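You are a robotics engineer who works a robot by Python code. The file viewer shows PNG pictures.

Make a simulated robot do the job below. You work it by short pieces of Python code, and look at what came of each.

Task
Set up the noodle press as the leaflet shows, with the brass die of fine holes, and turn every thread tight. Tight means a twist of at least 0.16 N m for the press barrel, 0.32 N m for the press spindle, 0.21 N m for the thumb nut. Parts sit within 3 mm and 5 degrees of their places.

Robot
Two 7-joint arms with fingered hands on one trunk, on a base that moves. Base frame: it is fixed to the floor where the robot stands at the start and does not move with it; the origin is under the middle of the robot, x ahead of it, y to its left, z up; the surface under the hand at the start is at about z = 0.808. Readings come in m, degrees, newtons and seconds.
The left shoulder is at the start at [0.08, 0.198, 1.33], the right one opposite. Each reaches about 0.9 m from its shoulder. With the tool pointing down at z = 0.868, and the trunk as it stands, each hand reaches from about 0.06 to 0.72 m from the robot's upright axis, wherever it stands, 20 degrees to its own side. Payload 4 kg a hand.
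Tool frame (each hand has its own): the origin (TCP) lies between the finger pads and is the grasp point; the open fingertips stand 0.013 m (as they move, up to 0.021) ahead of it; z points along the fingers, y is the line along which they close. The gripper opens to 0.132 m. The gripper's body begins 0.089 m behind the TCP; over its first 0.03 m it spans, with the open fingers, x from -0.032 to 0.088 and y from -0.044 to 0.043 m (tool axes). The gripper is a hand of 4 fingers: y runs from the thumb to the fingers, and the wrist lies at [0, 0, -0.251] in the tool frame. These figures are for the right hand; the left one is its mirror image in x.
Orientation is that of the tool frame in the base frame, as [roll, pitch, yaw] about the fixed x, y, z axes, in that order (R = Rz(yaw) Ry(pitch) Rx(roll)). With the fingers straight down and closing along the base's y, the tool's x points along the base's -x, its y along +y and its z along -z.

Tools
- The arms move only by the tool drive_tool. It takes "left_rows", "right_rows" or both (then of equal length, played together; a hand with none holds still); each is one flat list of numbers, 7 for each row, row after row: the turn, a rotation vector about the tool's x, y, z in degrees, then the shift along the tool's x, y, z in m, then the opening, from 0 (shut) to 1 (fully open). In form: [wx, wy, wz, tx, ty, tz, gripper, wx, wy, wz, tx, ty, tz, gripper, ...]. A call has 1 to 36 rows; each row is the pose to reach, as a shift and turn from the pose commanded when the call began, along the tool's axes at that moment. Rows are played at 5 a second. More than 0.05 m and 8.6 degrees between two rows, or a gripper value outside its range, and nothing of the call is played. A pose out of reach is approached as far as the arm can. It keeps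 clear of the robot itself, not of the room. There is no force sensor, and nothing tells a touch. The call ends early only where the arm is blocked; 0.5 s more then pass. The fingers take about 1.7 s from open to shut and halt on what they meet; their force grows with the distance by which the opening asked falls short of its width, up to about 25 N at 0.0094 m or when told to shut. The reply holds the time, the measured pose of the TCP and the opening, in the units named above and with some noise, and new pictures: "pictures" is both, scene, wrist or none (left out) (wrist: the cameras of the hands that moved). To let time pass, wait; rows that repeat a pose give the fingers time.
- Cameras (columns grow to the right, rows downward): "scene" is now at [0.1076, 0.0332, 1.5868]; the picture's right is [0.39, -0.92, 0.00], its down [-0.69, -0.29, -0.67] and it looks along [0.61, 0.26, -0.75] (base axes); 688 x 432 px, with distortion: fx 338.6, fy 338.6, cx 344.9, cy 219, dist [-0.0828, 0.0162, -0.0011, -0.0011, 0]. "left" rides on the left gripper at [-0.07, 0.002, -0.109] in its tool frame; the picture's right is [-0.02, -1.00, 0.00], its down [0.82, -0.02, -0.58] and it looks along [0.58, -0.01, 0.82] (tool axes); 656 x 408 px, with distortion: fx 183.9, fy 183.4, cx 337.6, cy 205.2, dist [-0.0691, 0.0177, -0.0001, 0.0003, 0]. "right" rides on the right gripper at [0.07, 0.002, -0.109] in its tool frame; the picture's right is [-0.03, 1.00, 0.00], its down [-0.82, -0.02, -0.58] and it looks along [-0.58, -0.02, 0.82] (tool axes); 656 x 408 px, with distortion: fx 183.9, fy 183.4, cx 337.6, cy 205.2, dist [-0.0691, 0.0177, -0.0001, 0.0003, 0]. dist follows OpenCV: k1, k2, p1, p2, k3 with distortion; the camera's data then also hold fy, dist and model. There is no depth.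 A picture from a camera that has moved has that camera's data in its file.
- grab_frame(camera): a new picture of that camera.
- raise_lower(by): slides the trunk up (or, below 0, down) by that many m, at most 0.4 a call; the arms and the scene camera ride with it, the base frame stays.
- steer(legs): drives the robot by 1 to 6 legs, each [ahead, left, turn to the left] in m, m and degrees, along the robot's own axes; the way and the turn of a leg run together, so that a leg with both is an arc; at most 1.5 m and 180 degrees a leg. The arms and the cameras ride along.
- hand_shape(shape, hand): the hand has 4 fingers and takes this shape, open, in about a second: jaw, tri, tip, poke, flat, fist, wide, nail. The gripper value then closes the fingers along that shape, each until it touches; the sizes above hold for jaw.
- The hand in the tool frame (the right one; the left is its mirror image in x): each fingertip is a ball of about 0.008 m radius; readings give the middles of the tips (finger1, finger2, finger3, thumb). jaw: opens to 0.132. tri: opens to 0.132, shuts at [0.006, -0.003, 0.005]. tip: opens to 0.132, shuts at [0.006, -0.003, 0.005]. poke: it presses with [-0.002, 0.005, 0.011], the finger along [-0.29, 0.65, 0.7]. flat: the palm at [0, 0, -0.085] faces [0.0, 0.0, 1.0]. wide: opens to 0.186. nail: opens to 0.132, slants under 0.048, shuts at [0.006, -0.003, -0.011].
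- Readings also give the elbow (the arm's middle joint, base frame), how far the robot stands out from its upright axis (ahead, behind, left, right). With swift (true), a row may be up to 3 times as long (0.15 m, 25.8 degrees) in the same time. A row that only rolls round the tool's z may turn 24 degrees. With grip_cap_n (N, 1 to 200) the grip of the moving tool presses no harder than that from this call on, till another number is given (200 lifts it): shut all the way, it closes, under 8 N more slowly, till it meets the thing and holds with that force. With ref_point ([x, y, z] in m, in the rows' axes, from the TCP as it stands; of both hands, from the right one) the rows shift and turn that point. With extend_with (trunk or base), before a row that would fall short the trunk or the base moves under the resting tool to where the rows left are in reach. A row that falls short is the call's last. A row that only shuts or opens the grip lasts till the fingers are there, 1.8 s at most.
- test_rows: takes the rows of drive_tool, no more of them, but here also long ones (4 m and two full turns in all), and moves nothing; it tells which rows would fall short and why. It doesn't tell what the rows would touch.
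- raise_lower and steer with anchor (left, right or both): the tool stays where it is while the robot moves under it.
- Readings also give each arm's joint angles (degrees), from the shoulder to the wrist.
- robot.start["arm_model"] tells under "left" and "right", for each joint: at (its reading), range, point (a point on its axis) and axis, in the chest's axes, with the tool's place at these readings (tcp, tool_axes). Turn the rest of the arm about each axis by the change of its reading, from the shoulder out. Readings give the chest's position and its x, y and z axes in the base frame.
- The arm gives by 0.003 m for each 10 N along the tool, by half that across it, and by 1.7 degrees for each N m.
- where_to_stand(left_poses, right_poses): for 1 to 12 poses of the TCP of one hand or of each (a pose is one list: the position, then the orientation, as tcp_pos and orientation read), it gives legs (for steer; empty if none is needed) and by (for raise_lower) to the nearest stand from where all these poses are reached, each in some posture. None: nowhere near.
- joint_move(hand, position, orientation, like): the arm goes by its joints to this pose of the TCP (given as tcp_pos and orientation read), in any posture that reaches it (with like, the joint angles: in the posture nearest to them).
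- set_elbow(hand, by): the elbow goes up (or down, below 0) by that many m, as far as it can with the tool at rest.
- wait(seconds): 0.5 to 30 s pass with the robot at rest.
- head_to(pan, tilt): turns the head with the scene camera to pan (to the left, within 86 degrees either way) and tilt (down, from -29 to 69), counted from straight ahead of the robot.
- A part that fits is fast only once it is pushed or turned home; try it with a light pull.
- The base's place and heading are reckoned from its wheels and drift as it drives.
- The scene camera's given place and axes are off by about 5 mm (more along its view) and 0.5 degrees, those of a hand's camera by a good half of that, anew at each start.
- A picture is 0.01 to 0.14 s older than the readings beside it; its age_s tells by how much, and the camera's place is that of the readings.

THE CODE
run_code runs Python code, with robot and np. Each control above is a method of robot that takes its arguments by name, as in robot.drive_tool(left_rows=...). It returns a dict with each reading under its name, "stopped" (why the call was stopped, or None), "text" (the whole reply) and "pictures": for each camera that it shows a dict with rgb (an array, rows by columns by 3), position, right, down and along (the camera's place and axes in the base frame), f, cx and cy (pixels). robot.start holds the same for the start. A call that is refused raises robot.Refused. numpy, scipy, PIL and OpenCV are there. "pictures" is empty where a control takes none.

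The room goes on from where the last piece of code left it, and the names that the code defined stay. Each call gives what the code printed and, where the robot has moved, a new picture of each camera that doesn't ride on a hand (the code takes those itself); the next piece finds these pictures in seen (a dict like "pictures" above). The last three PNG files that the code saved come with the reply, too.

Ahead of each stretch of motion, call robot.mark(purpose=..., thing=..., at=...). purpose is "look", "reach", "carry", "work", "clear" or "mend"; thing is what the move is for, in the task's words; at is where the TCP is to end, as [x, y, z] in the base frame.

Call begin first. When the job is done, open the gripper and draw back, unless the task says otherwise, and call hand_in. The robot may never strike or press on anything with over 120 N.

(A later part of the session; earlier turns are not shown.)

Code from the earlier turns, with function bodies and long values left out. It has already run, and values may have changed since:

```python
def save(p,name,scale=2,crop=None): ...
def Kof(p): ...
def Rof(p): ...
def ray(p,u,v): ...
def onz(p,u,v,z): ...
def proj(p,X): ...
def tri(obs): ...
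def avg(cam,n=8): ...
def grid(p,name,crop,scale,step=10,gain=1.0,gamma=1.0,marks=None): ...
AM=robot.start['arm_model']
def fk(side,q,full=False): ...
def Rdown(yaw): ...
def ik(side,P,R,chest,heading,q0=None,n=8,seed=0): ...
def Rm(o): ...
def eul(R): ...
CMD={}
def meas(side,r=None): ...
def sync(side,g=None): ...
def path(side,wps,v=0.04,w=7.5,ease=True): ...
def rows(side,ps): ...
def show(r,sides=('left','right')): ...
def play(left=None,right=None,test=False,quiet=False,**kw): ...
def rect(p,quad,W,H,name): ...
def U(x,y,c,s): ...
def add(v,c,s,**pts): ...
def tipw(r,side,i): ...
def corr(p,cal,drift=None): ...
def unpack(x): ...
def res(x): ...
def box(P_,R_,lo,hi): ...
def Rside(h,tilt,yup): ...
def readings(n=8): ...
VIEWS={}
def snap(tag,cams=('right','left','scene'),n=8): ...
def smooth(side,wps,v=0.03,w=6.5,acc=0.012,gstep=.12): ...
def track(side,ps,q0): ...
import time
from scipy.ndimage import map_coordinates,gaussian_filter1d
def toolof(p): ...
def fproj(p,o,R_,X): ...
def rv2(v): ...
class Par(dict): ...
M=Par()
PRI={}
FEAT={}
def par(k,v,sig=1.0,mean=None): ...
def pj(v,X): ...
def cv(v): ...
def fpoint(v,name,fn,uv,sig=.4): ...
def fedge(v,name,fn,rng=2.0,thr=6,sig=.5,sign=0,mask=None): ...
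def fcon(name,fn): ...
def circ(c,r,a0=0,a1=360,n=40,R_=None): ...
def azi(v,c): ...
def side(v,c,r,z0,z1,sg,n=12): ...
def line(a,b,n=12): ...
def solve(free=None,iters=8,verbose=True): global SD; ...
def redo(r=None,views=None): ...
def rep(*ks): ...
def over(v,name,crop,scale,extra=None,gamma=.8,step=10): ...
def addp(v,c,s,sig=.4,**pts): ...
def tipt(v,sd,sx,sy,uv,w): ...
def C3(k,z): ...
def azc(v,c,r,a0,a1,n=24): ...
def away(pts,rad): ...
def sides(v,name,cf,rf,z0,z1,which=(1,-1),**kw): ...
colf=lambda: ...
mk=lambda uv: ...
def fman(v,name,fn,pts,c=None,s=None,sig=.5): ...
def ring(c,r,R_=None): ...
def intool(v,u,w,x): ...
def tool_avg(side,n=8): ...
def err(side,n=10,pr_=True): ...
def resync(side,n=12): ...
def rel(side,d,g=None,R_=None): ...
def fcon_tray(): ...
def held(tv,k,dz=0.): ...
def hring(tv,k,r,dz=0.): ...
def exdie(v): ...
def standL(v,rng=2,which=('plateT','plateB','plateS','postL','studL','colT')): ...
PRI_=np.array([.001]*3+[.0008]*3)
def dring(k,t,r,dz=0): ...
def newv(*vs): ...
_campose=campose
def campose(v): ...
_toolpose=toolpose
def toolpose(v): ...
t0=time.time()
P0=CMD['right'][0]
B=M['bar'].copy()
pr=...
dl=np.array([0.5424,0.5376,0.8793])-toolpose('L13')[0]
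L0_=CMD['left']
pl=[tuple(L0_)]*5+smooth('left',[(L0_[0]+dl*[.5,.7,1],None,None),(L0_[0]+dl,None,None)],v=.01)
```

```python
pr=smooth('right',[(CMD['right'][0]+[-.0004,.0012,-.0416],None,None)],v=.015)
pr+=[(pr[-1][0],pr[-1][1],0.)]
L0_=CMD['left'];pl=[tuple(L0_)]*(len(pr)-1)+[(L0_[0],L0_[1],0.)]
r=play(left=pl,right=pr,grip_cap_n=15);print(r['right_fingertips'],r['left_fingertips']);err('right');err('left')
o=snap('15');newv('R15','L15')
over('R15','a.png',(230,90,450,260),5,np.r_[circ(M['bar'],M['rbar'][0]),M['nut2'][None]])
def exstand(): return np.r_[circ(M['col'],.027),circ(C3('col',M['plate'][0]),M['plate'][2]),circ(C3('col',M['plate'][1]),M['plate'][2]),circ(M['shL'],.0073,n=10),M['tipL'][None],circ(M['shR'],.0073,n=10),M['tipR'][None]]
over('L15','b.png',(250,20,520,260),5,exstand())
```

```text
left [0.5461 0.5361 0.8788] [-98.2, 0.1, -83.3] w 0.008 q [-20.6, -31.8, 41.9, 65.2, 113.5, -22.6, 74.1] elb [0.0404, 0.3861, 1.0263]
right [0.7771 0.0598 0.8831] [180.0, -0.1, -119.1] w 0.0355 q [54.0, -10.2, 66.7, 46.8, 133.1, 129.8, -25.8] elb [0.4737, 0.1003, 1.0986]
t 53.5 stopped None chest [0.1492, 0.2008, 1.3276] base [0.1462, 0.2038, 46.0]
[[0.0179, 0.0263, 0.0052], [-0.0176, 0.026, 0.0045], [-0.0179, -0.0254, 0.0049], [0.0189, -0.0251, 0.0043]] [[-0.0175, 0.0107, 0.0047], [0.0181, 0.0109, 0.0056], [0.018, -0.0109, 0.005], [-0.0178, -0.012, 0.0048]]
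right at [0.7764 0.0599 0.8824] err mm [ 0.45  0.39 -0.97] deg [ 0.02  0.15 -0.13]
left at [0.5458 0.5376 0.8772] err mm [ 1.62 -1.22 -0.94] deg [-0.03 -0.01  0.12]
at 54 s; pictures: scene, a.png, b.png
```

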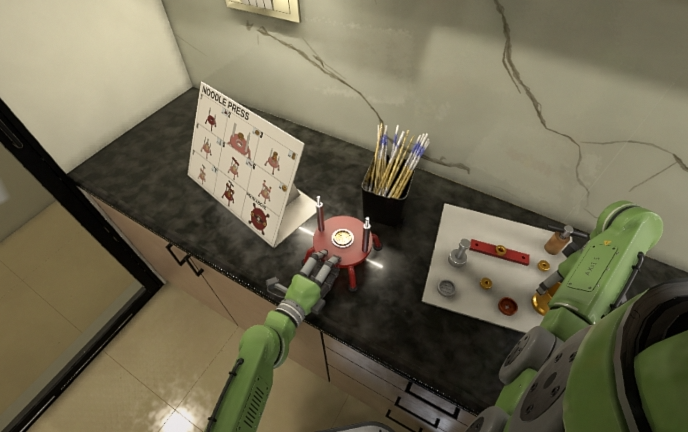

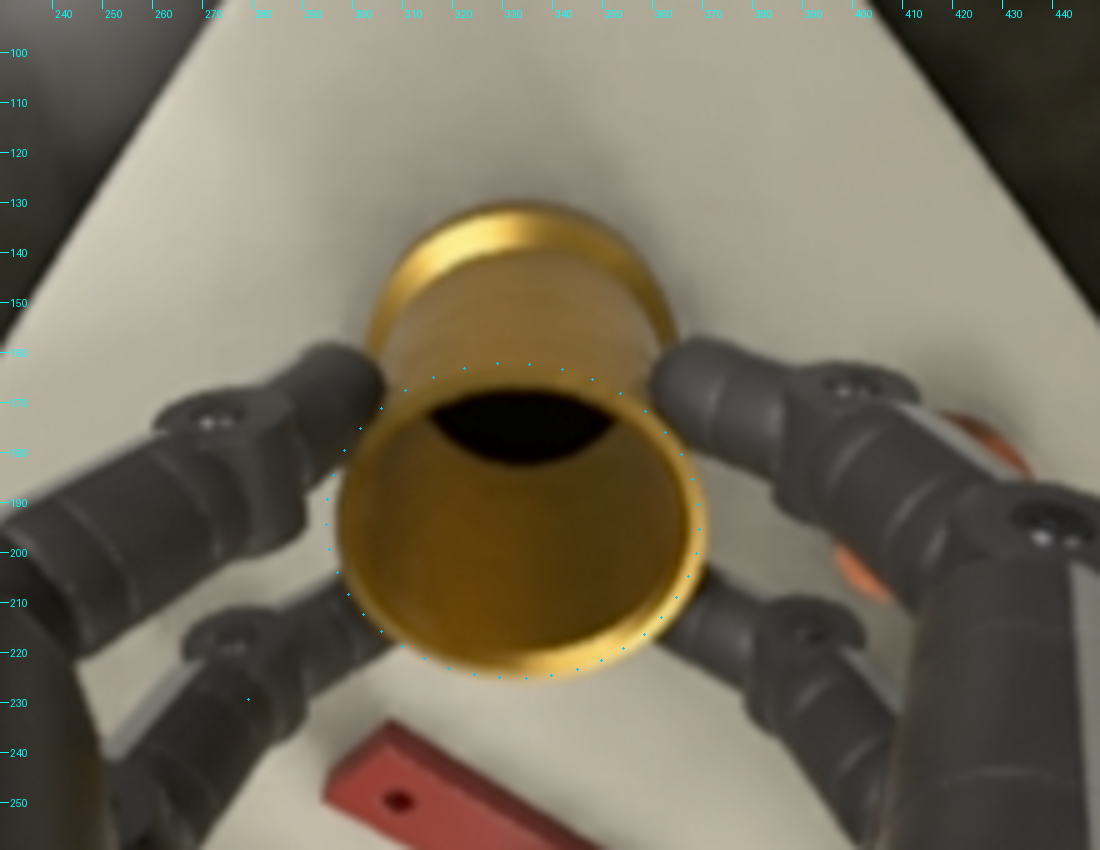

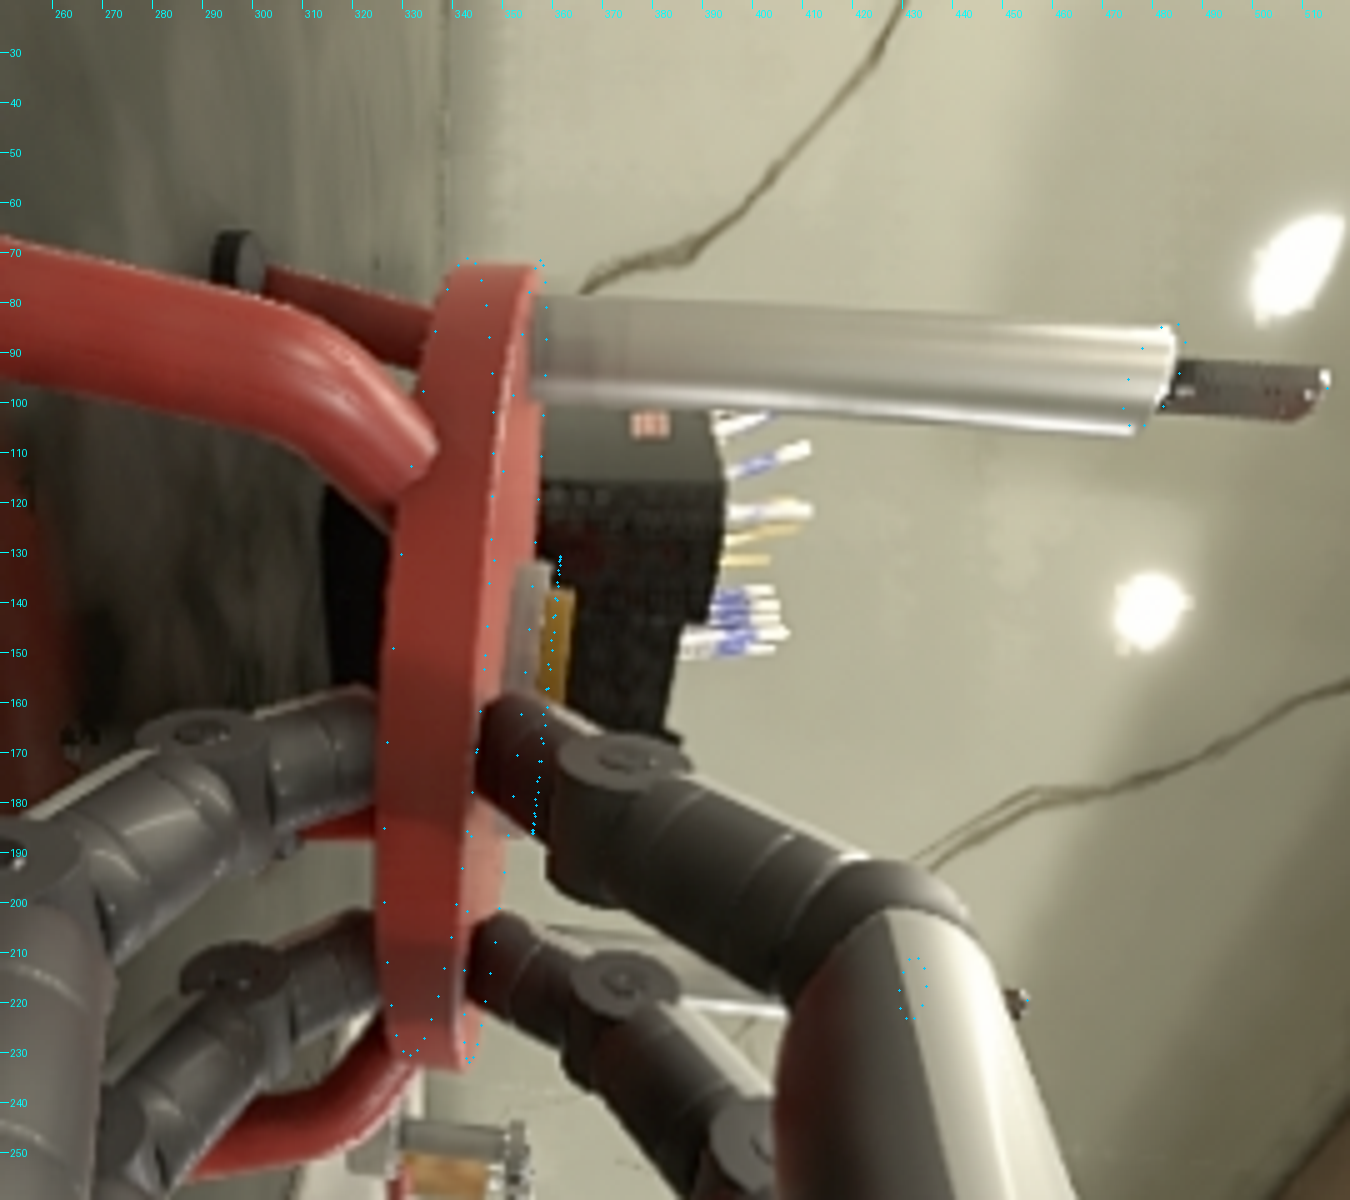

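```python
P0=CMD['right'][0];c=M['col'].copy()
robot.mark(purpose='carry',thing='press barrel',at=[c[0],c[1],0.955])
pr=smooth('right',[(P0+[0,0,.03],None,None,.012),((0.765,0.10,0.98),Rdown(70),None),((0.71,0.29,1.05),Rdown(102),None),((0.645,0.45,1.098),Rdown(132),None),((c[0]+.002,c[1]-.005,1.098),Rdown(142),None),((c[0],c[1]+.001,1.06),Rdown(143),None),((c[0],c[1]+.001,0.982),None,None,.02)],v=.035)
print(len(pr));q=play(right=pr,test=True)
if 'every row' in q['text']:
    r=play(right=pr);print(r['right_fingertips']);err('right')
    o=snap('16');newv('R16','L16')
    over('R16','a.png',(220,40,460,260),5,exstand());over('L16','b.png',(300,50,540,250),6,exstand());over('S16','c.png',(300,180,400,290),9,exstand())
```

```text
25
right hand would fall short: row 10, 11, 12, 13, 14, 15, 16, 17, 18, 19, 20 (row 10: joint 3, 6 at its end (1 is at the shoulder); short by 0.021 m and 3.0 degrees; another posture of the arm reaches the last pose; with extend_with the robot looks for a place from which the rows are in reach)
right fingertips at the last pose, as now bent (base frame): [[0.608, 0.515, 0.976], [0.579, 0.536, 0.975], [0.611, 0.578, 0.975], [0.64, 0.555, 0.976]]
at 54 s; pictures: scene
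```

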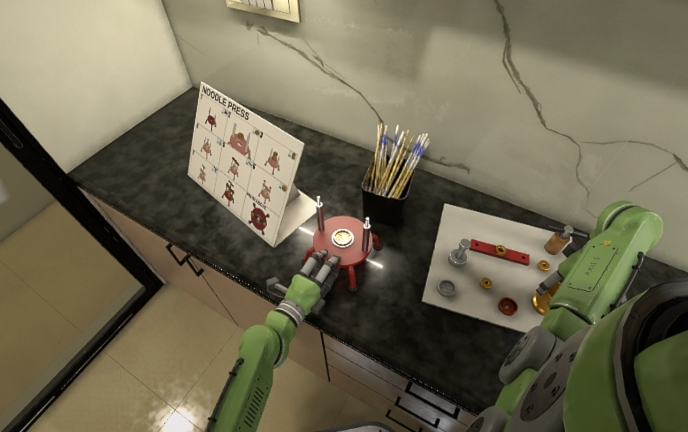

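```python
m=AM['right'];pts0=np.array(m['point']);ax=np.array(m['axis'][1]);fw=np.array([-ax[1],ax[0],0]);fw/=np.linalg.norm(fw)
def pl2(v): return np.array([v@fw,v[2]])
l1,l2,l3=pl2(pts0[2]-pts0[1]),pl2(pts0[3]-pts0[2]),pl2(pts0[5]-pts0[3]);a5=pl2(np.array(m['axis'][4]))
cz=lambda v:v[0]+1j*v[1]
q2,q3,q4=np.meshgrid(np.arange(-45,124,1.),np.arange(-25,94.1,1.),np.arange(3,146,1.),indexing='ij')
e=lambda d:np.exp(1j*np.radians(d));d2=q2-m['at'][1];d3=d2+q3-m['at'][2];d4=d3+q4-m['at'][3]
W=cz(l1)*e(d2)+cz(l2)*e(d3)+cz(l3)*e(d4);pit=np.degrees(np.angle(cz(a5)*e(d4)))
ok=(pit<27.8)&(pit>-85)
for rr in np.arange(.38,.65,.02):
    s=ok&(np.abs(W.real-rr)<.002)
    print(round(rr,2),'TCP z range at chest 1.33:',(1.33-.251+W.imag[s].min()).round(3),(1.33-.251+W.imag[s].max()).round(3))
sh=np.array([0.147+0.0774*.6937+0.1986*.7203,0.201+0.0774*.7203-0.1986*.6937]);print(sh)
for k in ('col','shL','shR','pist','boss','nut1','nut2','spin','bar'): print(k,np.linalg.norm(M[k][:2]-sh).round(3))
```

```text
0.38 TCP z range at chest 1.33: 0.554 1.004
0.4 TCP z range at chest 1.33: 0.569 1.015
0.42 TCP z range at chest 1.33: 0.585 1.03
0.44 TCP z range at chest 1.33: 0.604 1.05
0.46 TCP z range at chest 1.33: 0.622 1.078
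0.48 TCP z range at chest 1.33: 0.644 1.12
0.5 TCP z range at chest 1.33: 0.667 1.137
0.52 TCP z range at chest 1.33: 0.692 1.149
0.54 TCP z range at chest 1.33: 0.72 1.165
0.56 TCP z range at chest 1.33: 0.753 1.187
0.58 TCP z range at chest 1.33: 0.789 1.362
0.6 TCP z range at chest 1.33: 0.832 1.323
0.62 TCP z range at chest 1.33: 0.888 1.269
0.64 TCP z range at chest 1.33: 0.972 1.186
[0.3437 0.119 ]
col 0.502
shL 0.552
shR 0.455
pist 0.453
boss 0.515
nut1 0.404
nut2 0.532
spin 0.607
bar 0.437
at 54 s; pictures: none, as the robot has not moved
```

```python
P0=CMD['right'][0];c=M['col'].copy()
robot.mark(purpose='carry',thing='press barrel',at=[c[0],c[1],0.955])
pr=smooth('right',[(P0+[0,0,.03],None,None,.012),((0.79,0.10,0.97),Rdown(69),None),((0.805,0.24,1.025),Rdown(90),None),((0.765,0.385,1.06),Rdown(113),None),((0.685,0.51,1.075),Rdown(134),None),((c[0]+.008,c[1]-.002,1.068),Rdown(143),None),((c[0],c[1]+.001,1.045),Rdown(143),None),((c[0],c[1]+.001,0.982),None,None,.02)],v=.035)
print(len(pr));q=play(right=pr,test=True)
if 'every row' in q['text']:
    r=play(right=pr);print(r['right_fingertips']);err('right')
    o=snap('16');newv('R16','L16')
    over('R16','a.png',(220,40,460,260),5,exstand());over('L16','b.png',(300,50,540,250),6,exstand());over('S16','c.png',(300,180,400,290),9,exstand())
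```

```text
25
every row is in reach
right fingertips at the last pose, as now bent (base frame): [[0.608, 0.515, 0.976], [0.579, 0.536, 0.975], [0.611, 0.578, 0.975], [0.64, 0.555, 0.976]]
right [0.6094 0.5471 0.981 ] [179.9, 0.1, -37.2] w 0.0352 q [-12.2, 9.8, 69.1, 30.7, 125.0, 141.4, -49.6] elb [0.4521, 0.2901, 1.1645]
t 59.0 stopped None chest [0.1492, 0.2014, 1.3277] base [0.1462, 0.2038, 46.0]
[[0.0185, 0.025, 0.0045], [-0.0182, 0.0244, 0.0034], [-0.0184, -0.0249, 0.0053], [0.0192, -0.024, 0.0049]]
right at [0.6079 0.5458 0.9808] err mm [-1.17 -0.2  -1.23] deg [-0.14  0.08 -0.14]
at 59 s; pictures: scene, a.png, b.png, c.png
```

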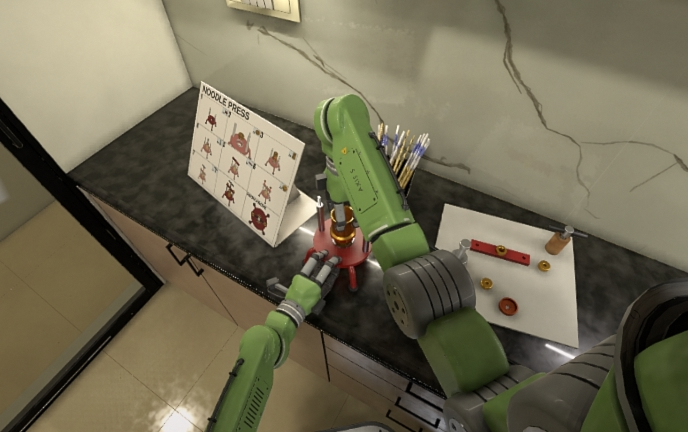

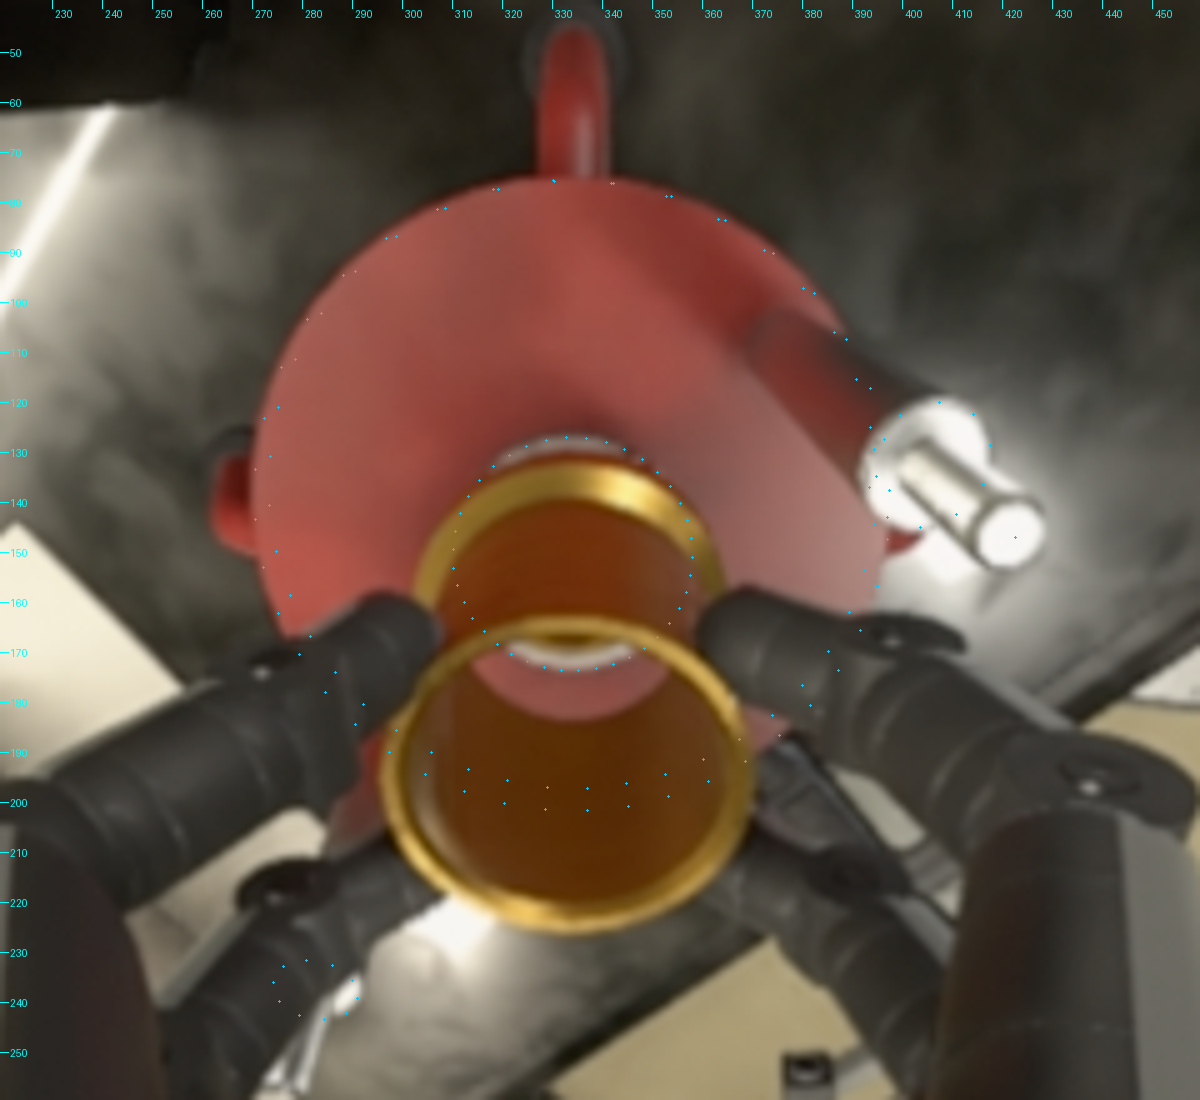

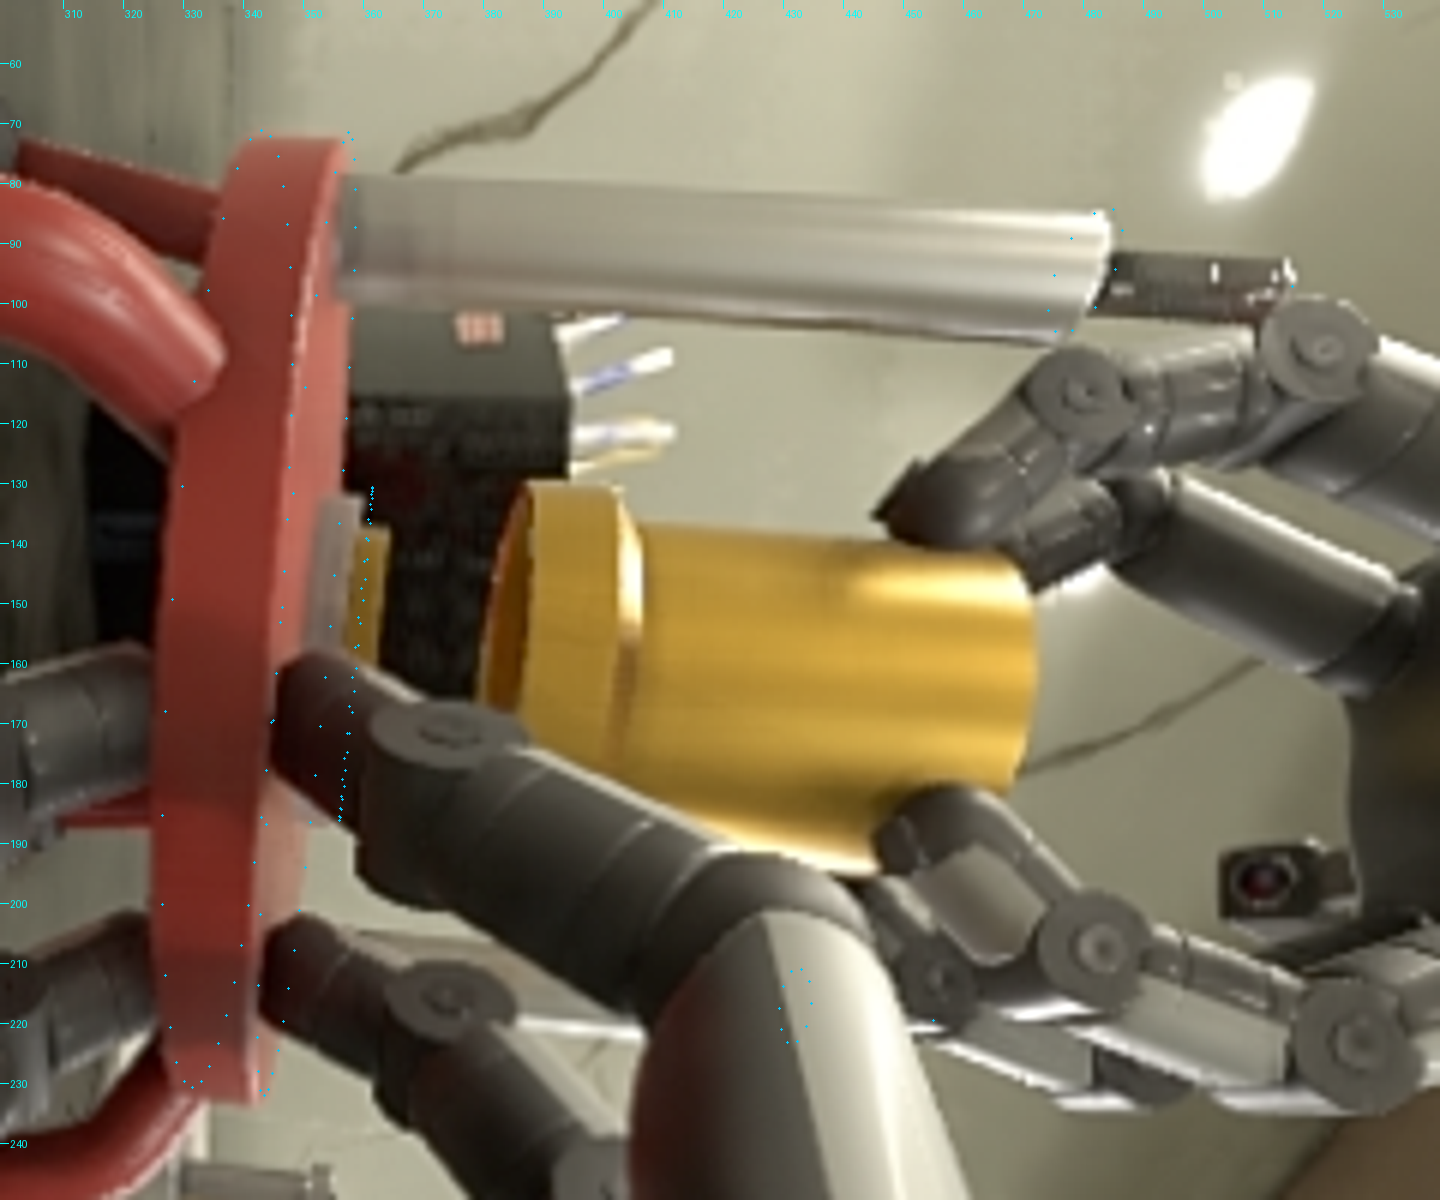

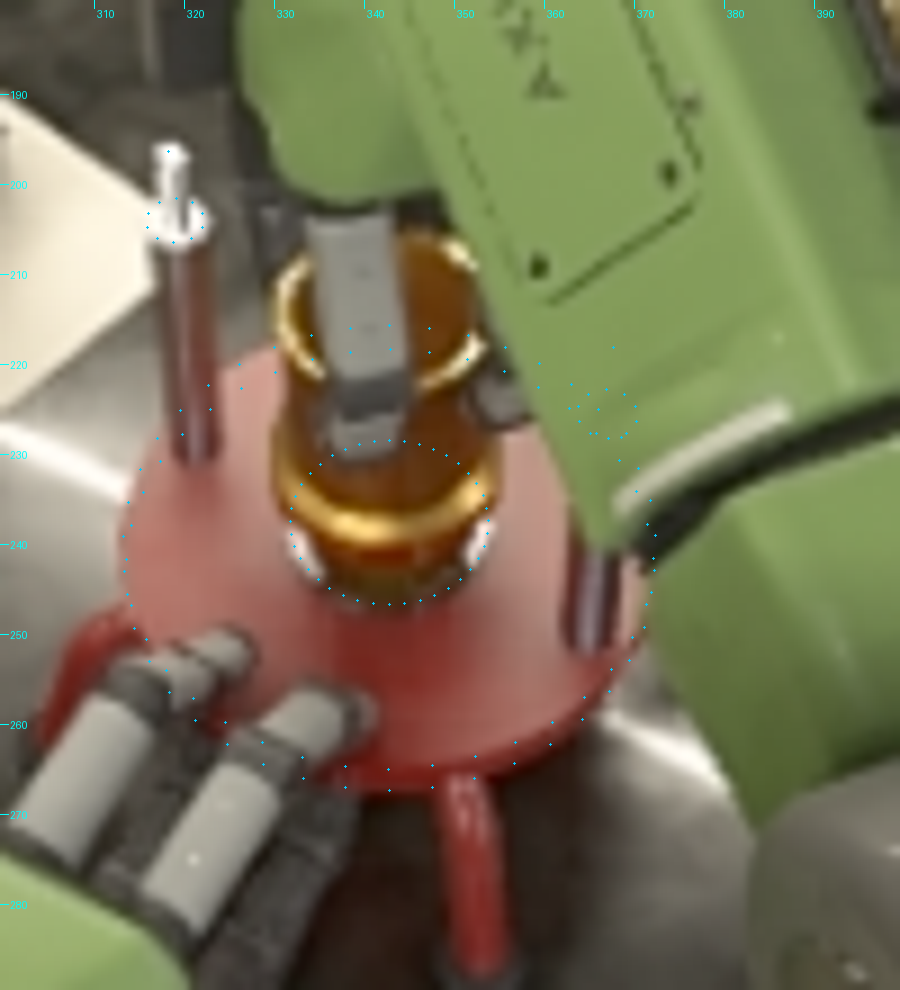

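```python
for k in ('calleft','calright','offL'): pass
par('bb',[0.609,0.545,0.915],.01);par('bt',[0,0],.1);par('rfl',.031,.003);par('hbar',.0705,.0015)
def cyl(k,t):
    R_=rv2(np.r_[M[t],0]);return M[k],R_
def tside(v,k,t,r,h0,h1,sg,n=12):
    c,R_=cyl(k,t);o=R_.T@(campose(v)[0]-c);a=np.arctan2(o[1],o[0])+sg*np.arccos(r/np.linalg.norm(o[:2]))
    return c+np.stack([np.full(n,r*np.cos(a)),np.full(n,r*np.sin(a)),np.linspace(h0,h1,n)],1)@R_.T
c16=((220,40),5);l16=((300,50),6)
fman('R16','bT',lambda:dring('bb','bt',M['rbar'][0],M['hbar'][0]),[(380,775),(400,705),(450,655),(510,625),(570,616),(640,628),(700,665),(745,725),(757,790),(735,860),(670,912),(570,934),(480,915),(410,855)],*c16)
fman('R16','bB',lambda:dring('bb','bt',M['rfl'][0]),[(575,458),(500,477),(445,520),(650,474),(700,520)],*c16,sig=.8)
fman('R16','colO',lambda:ring(M['col'],M['rcol'][0]),[(575,434),(520,447),(497,460),(630,447),(570,671),(530,664),(610,663)],*c16)
addp('R16',*c16,.7,tipR=(1009,533),shR=(924,464))
fedge('R16','plateT',lambda:circ(C3('col',M['plate'][0]),M['plate'][2],n=90),3,8,mask=lambda uv:(uv[:,1]<160)&away([(335,75),(390,115),(397,135),(268,140)],13)(uv))
fman('L16','bB',lambda:dring('bb','bt',M['rfl'][0]),[(485,620),(478,690),(500,540),(528,483),(532,560),(528,640),(520,700)],*l16)
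fman('L16','bT',lambda:dring('bb','bt',M['rbar'][0],M['hbar'][0]),[(1037,630),(1034,700),(1022,765),(1020,570)],*l16)
def standL(v,rng=2.5,which=('plateT','plateB','plateS','postL','studL')):
    nf=lambda uv:(uv[:,1]<155)|(uv[:,1]>222)
    if 'plateT' in which: fedge(v,'plateT',lambda:azc(v,C3('col',M['plate'][0]),M['plate'][2],-60,60,30),rng,4,mask=lambda uv:(uv[:,1]<155))
    if 'plateB' in which: fedge(v,'plateB',lambda:azc(v,C3('col',M['plate'][1]),M['plate'][2],-60,60,40),rng,4,mask=lambda uv:((uv[:,1]<155)&(uv[:,1]>127))|(uv[:,1]<95)|((uv[:,1]>187)&(uv[:,1]<200)))
    if 'plateS' in which: sides(v,'plateS',colf,lambda:M['plate'][2],.876,.882,rng=rng)
    if 'postL' in which: sides(v,'postL',lambda:M['shL'],lambda:M['rpost'][0],.89,.972,rng=rng)
    if 'studL' in which: sides(v,'studL',lambda:M['shL'],lambda:M['rpost'][1],.987,1.002,rng=rng)
for v in ('L14','L15','L16'): standL(v)
for v in ('L14',):
    sides(v,'colS',colf,lambda:M['rcol'][0],.886,.890,rng=2)
    fedge(v,'shLr',lambda:azc('L14',M['shL'],M['rpost'][0],-70,70,10),2,5)
sides('L15','colS',colf,lambda:M['rcol'][0],.886,.890,which=(-1,),rng=2);sides('L16','colS',colf,lambda:M['rcol'][0],.886,.890,which=(-1,),rng=2)
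loc=['bb','bt','rfl','hbar','pvR16','pvL16','pvL15','pvL14']
solve(free=loc,verbose=False)
fedge('L16','bS',lambda:tside('L16','bb','bt',M['rbar'][0],.02,.052,-1),2,5);fedge('L16','bF',lambda:tside('L16','bb','bt',M['rfl'][0],.002,.011,-1),2,5)
fedge('L16','bS2',lambda:tside('L16','bb','bt',M['rbar'][0],.046,.056,1),2,5)
redo(1.5,('R16','L16','L15','L14'));solve(free=loc)
rep('bb','bt','rfl','hbar','pvR16','pvL16');print(M['bb']-M['col'],np.degrees(M['bt']),toolpose('R16')[0])
over('R16','a.png',(250,60,440,240),6);over('L16','b.png',(320,60,530,240),6.5)
```

```text
bad: [(('R16', 'bB'), 0.93), (('R16', 'tipR'), 1.4), (('R16', 'shR'), 1.02), (('L16', 'postL1'), 0.79), (('L16', 'bS2'), 1.01)]
bb [0.6078 0.5454 0.9157] +- [0.47 0.22 0.24]
bt [0.0015 0.0054] +- [4.76 5.58]
rfl [0.0306] +- [0.22]
hbar [0.0704] +- [0.34]
pvR16 [-0.0001  0.      0.0001  0.0001  0.0001  0.0009] +- [0.91 0.95 0.98 0.24 0.23 0.33]
pvL16 [ 0.0004  0.0005  0.0001  0.0013 -0.0015  0.0007] +- [0.97 0.89 0.78 0.15 0.21 0.19]
[-0.0012  0.0004  0.0241] [0.0862 0.3091] [0.6073 0.5461 0.9801]
at 59 s; pictures: a.png, b.png
```

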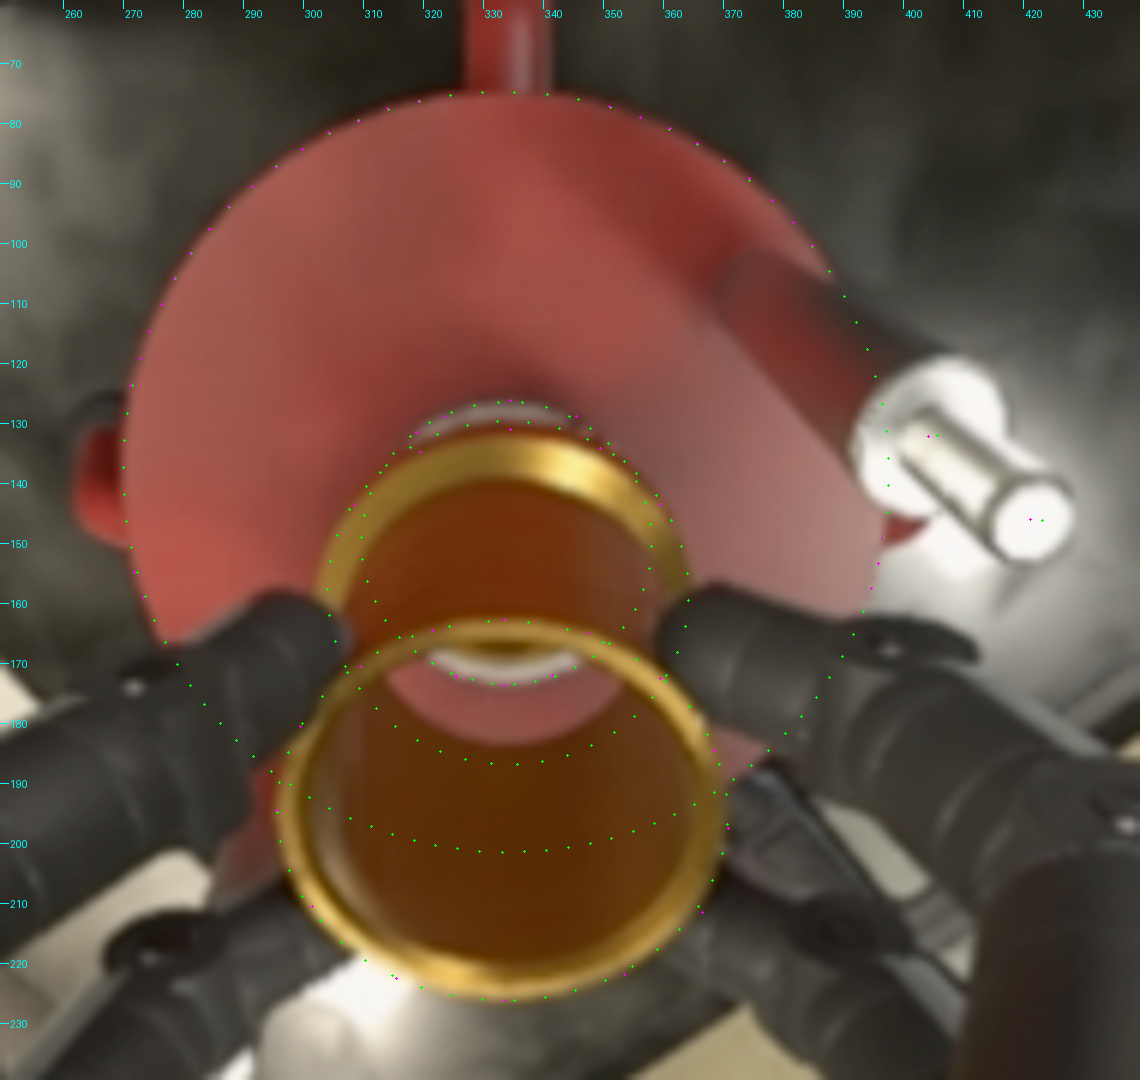

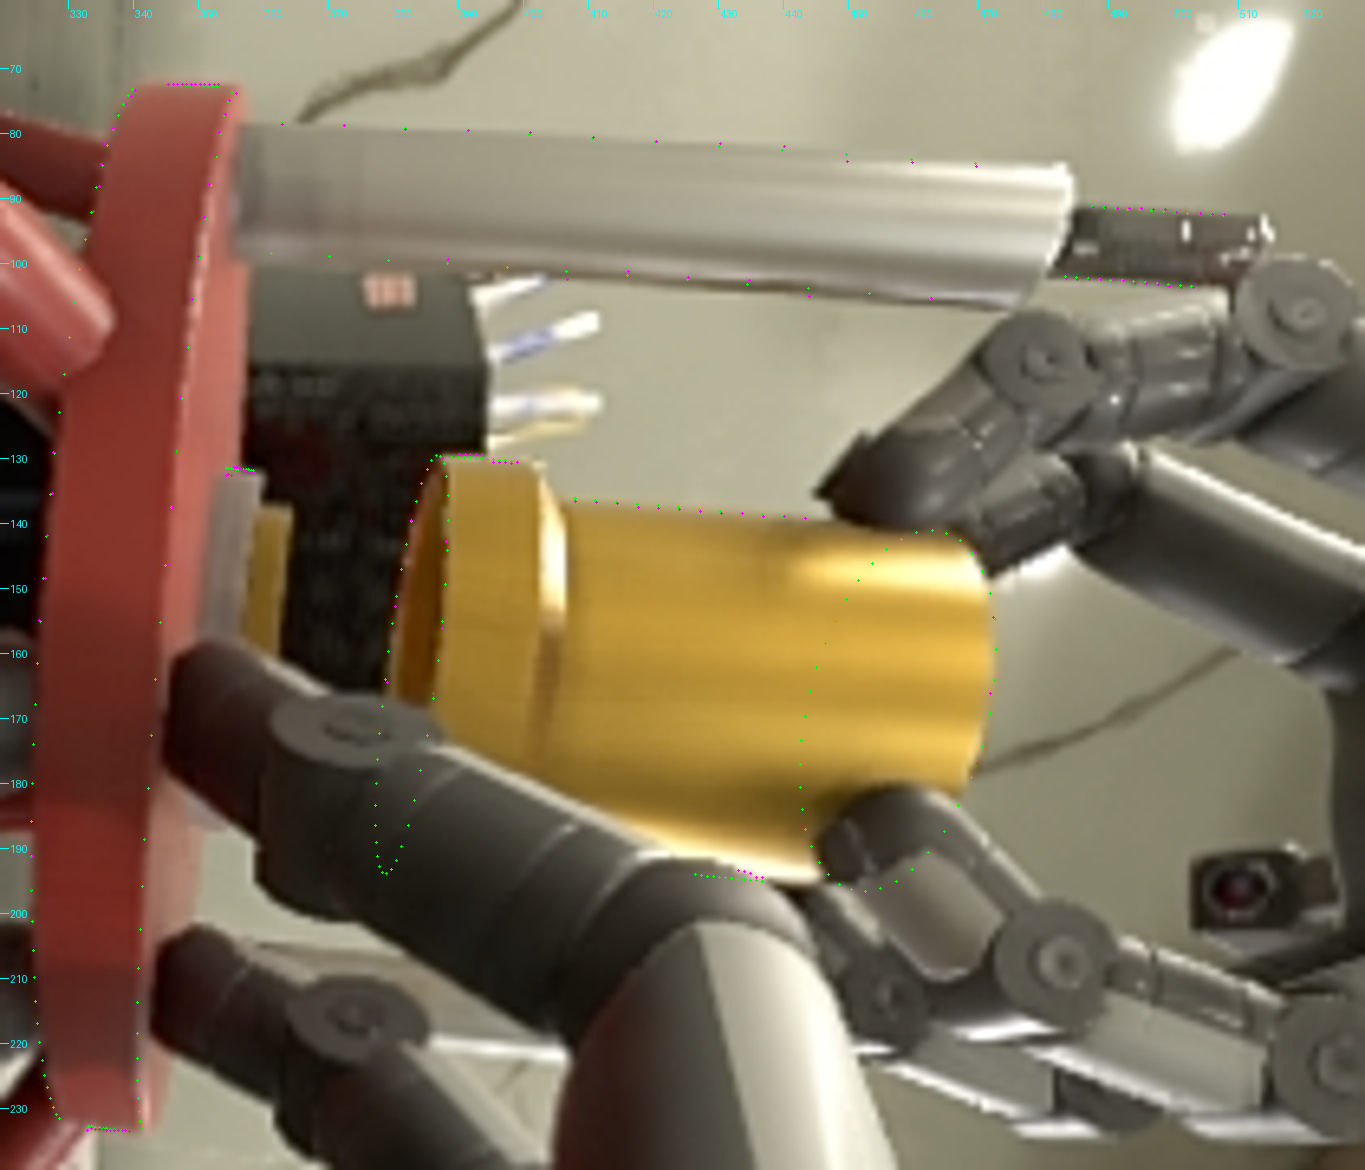

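```python
P0=CMD['right'][0];d=np.array([.0010,-.0004,0])
pr=smooth('right',[(P0+d+[0,0,-.016],None,None),(P0+d+[0,0,-.027],None,None,.004)],v=.01)
r=play(right=pr);print(r['right_fingertips']);err('right');err('left')
o=snap('17',('right','left'));newv('R17','L17')
grid(VIEWS['L17'],'a.png',(320,60,500,240),7,gamma=.8);grid(VIEWS['R17'],'b.png',(240,60,440,240),6,gamma=.8)
```

```text
right [0.6101 0.5477 0.9544] [-180.0, 0.1, -37.2] w 0.0354 q [-12.1, 8.7, 65.7, 32.5, 129.0, 135.9, -45.7] elb [0.4453, 0.2889, 1.1532]
t 60.7 stopped None chest [0.149, 0.2022, 1.3297] base [0.1462, 0.2038, 46.0]
[[0.0185, 0.025, 0.0045], [-0.0182, 0.0244, 0.0034], [-0.0184, -0.0249, 0.0053], [0.0192, -0.024, 0.0049]]
right at [0.6088 0.5482 0.954 ] err mm [-1.21  2.62 -1.01] deg [-0.08  0.05 -0.15]
left at [0.5456 0.5378 0.8772] err mm [ 1.45 -1.09 -0.93] deg [-0.04 -0.05  0.04]
at 61 s; pictures: scene, a.png, b.png
```

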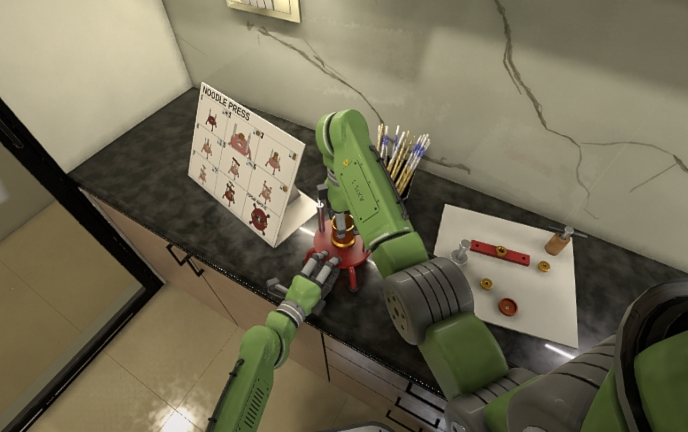

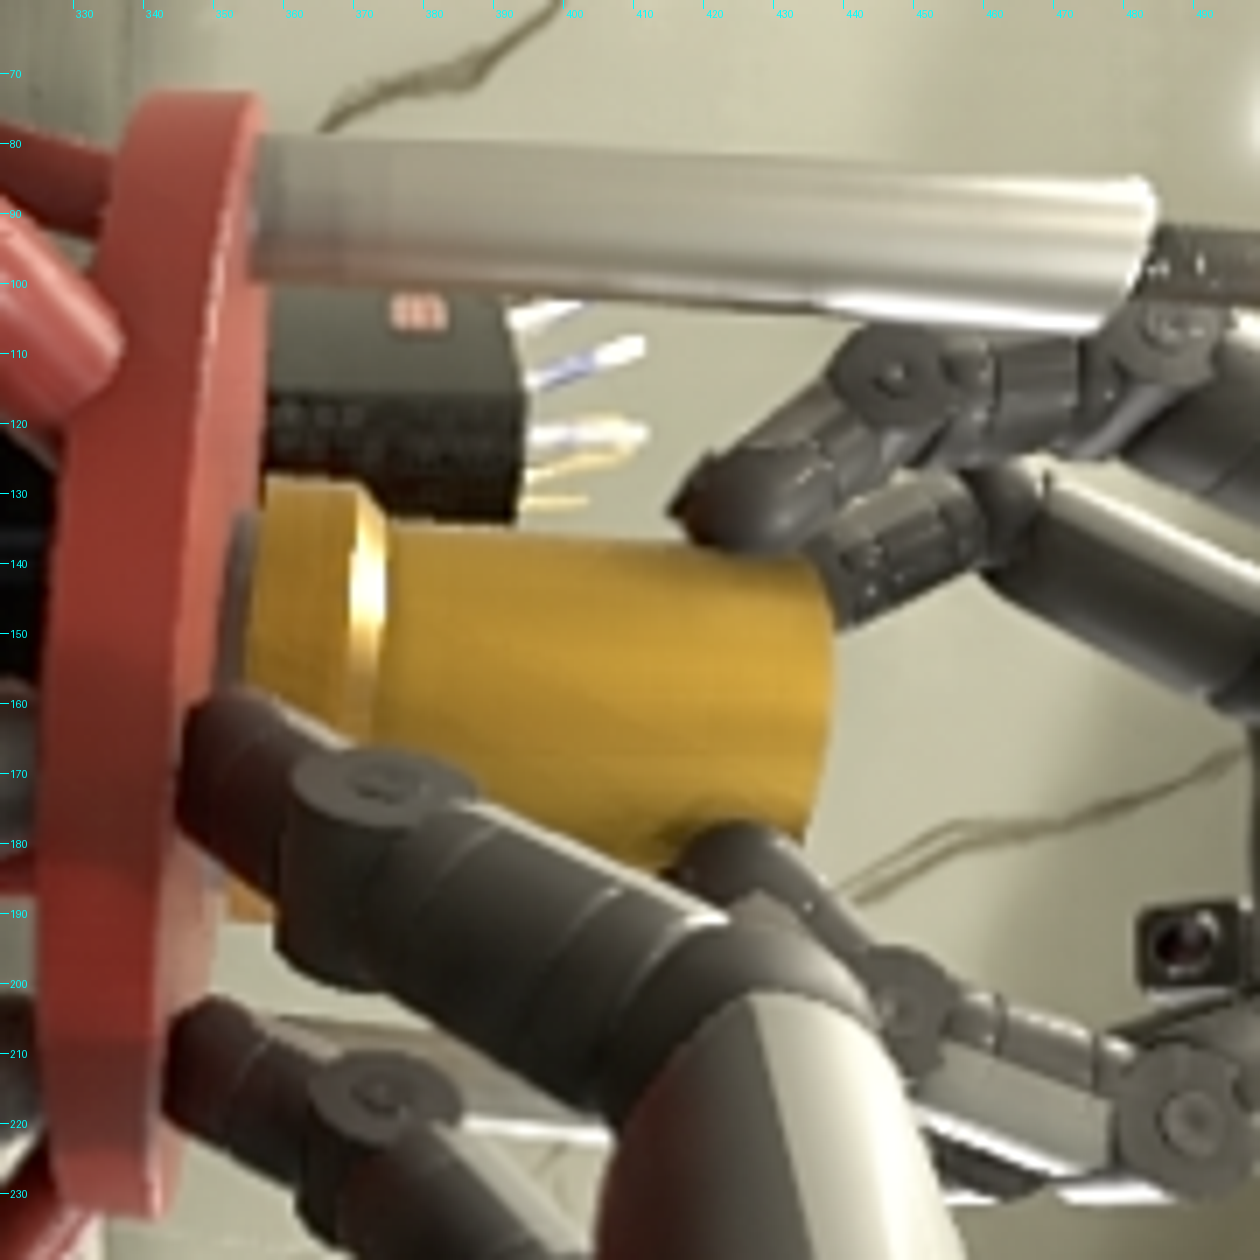

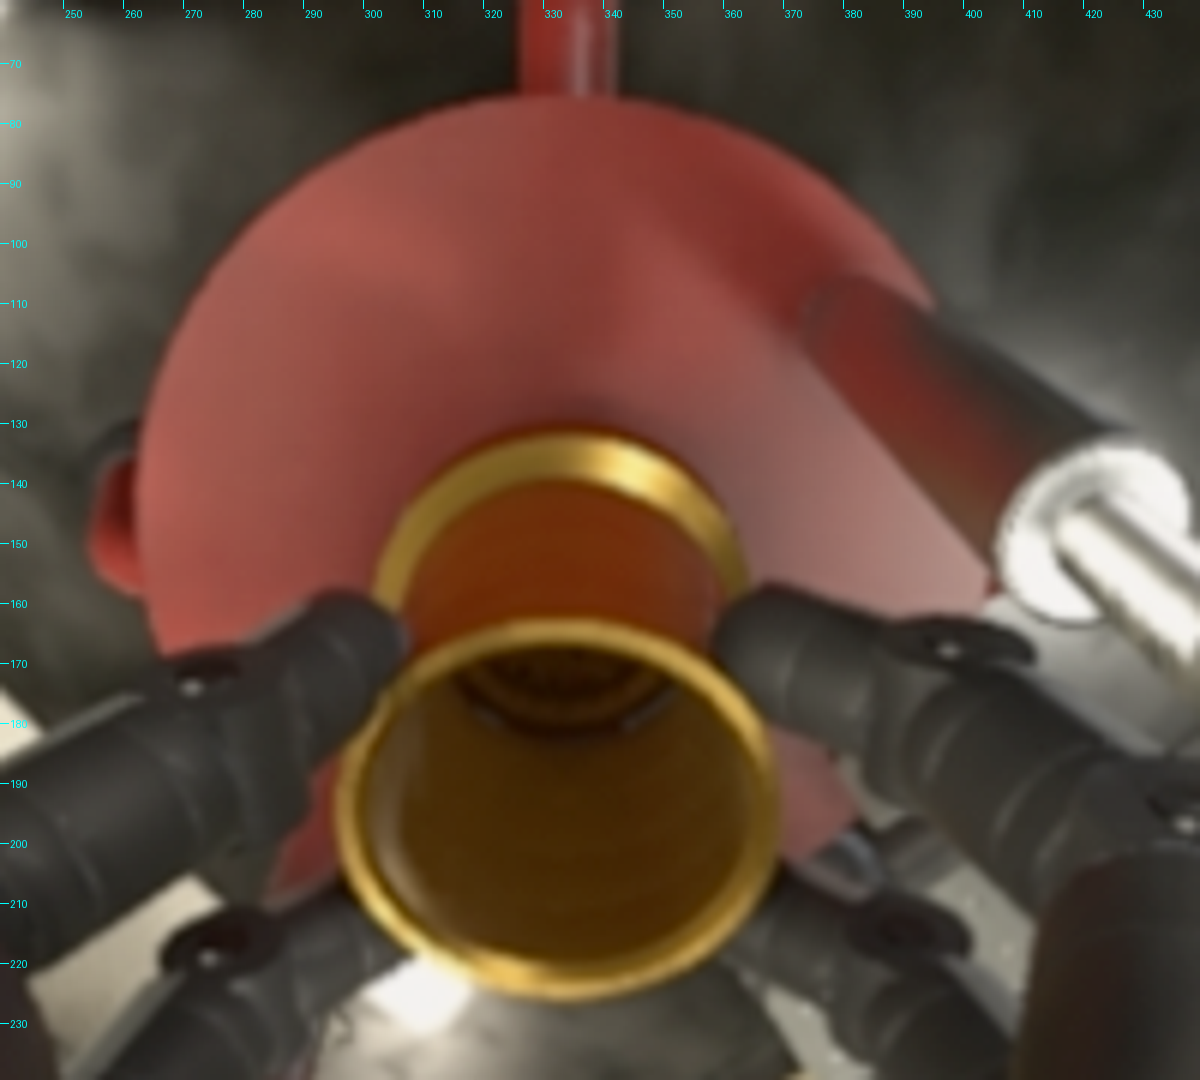

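```python
def edgeu(p,v0,v1,u0,u1,ch=None):
    "mean subpixel column of the strongest colour edge in rows v0..v1"
    im=p['rgb'].astype(float);out=[]
    for v in range(v0,v1+1):
        s=np.arange(u0,u1,.1);pr_=np.stack([map_coordinates(im[v,:,c],[s],order=3,mode='nearest') for c in range(3)],1)
        g=gaussian_filter1d(pr_,4,axis=0,order=1);g=np.linalg.norm(g,axis=1) if ch is None else g@ch
        out.append(s[g.argmax()])
    return np.mean(out)
YB=np.array([.5,.5,-1])
def gapL(p):
    a=edgeu(p,140,152,346,362,YB);b=edgeu(p,112,126,343,353,np.array([1,1,1]));return round(a,2),round(b,2),round(a-b,2)
print(gapL(VIEWS['L17']))
def yaw(side='right'): R_=CMD[side][1];return np.degrees(np.arctan2(-R_[1,0],-R_[0,0]))
def turn(dpsi,dz=0,g=None,step=18,start=None,c=None):
    P0,R0_,g0=start or CMD['right'];n=int(np.ceil(abs(dpsi)/step));out=[]
    for k in range(1,n+1):
        Rz=rv2([0,0,np.radians(dpsi*k/n)]);P_=P0 if c is None else np.r_[c[:2],0]+Rz@(P0-np.r_[c[:2],0])
        out.append((P_+[0,0,dz*k/n],Rz@R0_,g0 if g is None else g))
    return out
robot.mark(purpose='work',thing='press barrel',at=list(CMD['right'][0]))
a=rel('right',[0,-.0005,-.002])
pr=[a]+turn(-94,start=a,step=16)
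r=play(right=pr);print(r['right_fingertips']);err('right');err('left')
o=snap('18',('right','left'));newv('R18','L18');print(gapL(o['left']))
grid(VIEWS['L18'],'a.png',(320,60,500,240),7,gamma=.8);grid(VIEWS['R18'],'b.png',(200,60,440,240),5,gamma=.8)
```

```text
(np.float64(355.29), np.float64(347.67), np.float64(7.63))
right [0.6094 0.547  0.9527] [-179.7, -0.1, -131.2] w 0.0358 q [-12.2, 13.4, 49.1, 50.4, 119.3, 148.3, 38.8] elb [0.4507, 0.2955, 1.1211]
t 62.6 stopped None chest [0.1488, 0.203, 1.3297] base [0.1462, 0.2038, 46.0]
[[0.0185, 0.025, 0.0045], [-0.0182, 0.0244, 0.0034], [-0.0184, -0.0249, 0.0053], [0.0183, -0.0245, 0.0056]]
right at [0.6097 0.5456 0.9532] err mm [-0.3   0.48  0.18] deg [-0.23 -0.1  -0.  ]
left at [0.5455 0.5378 0.8772] err mm [ 1.36 -1.08 -0.9 ] deg [-0.04 -0.07  0.04]
(np.float64(354.74), np.float64(347.64), np.float64(7.1))
at 63 s; pictures: scene, a.png, b.png
```

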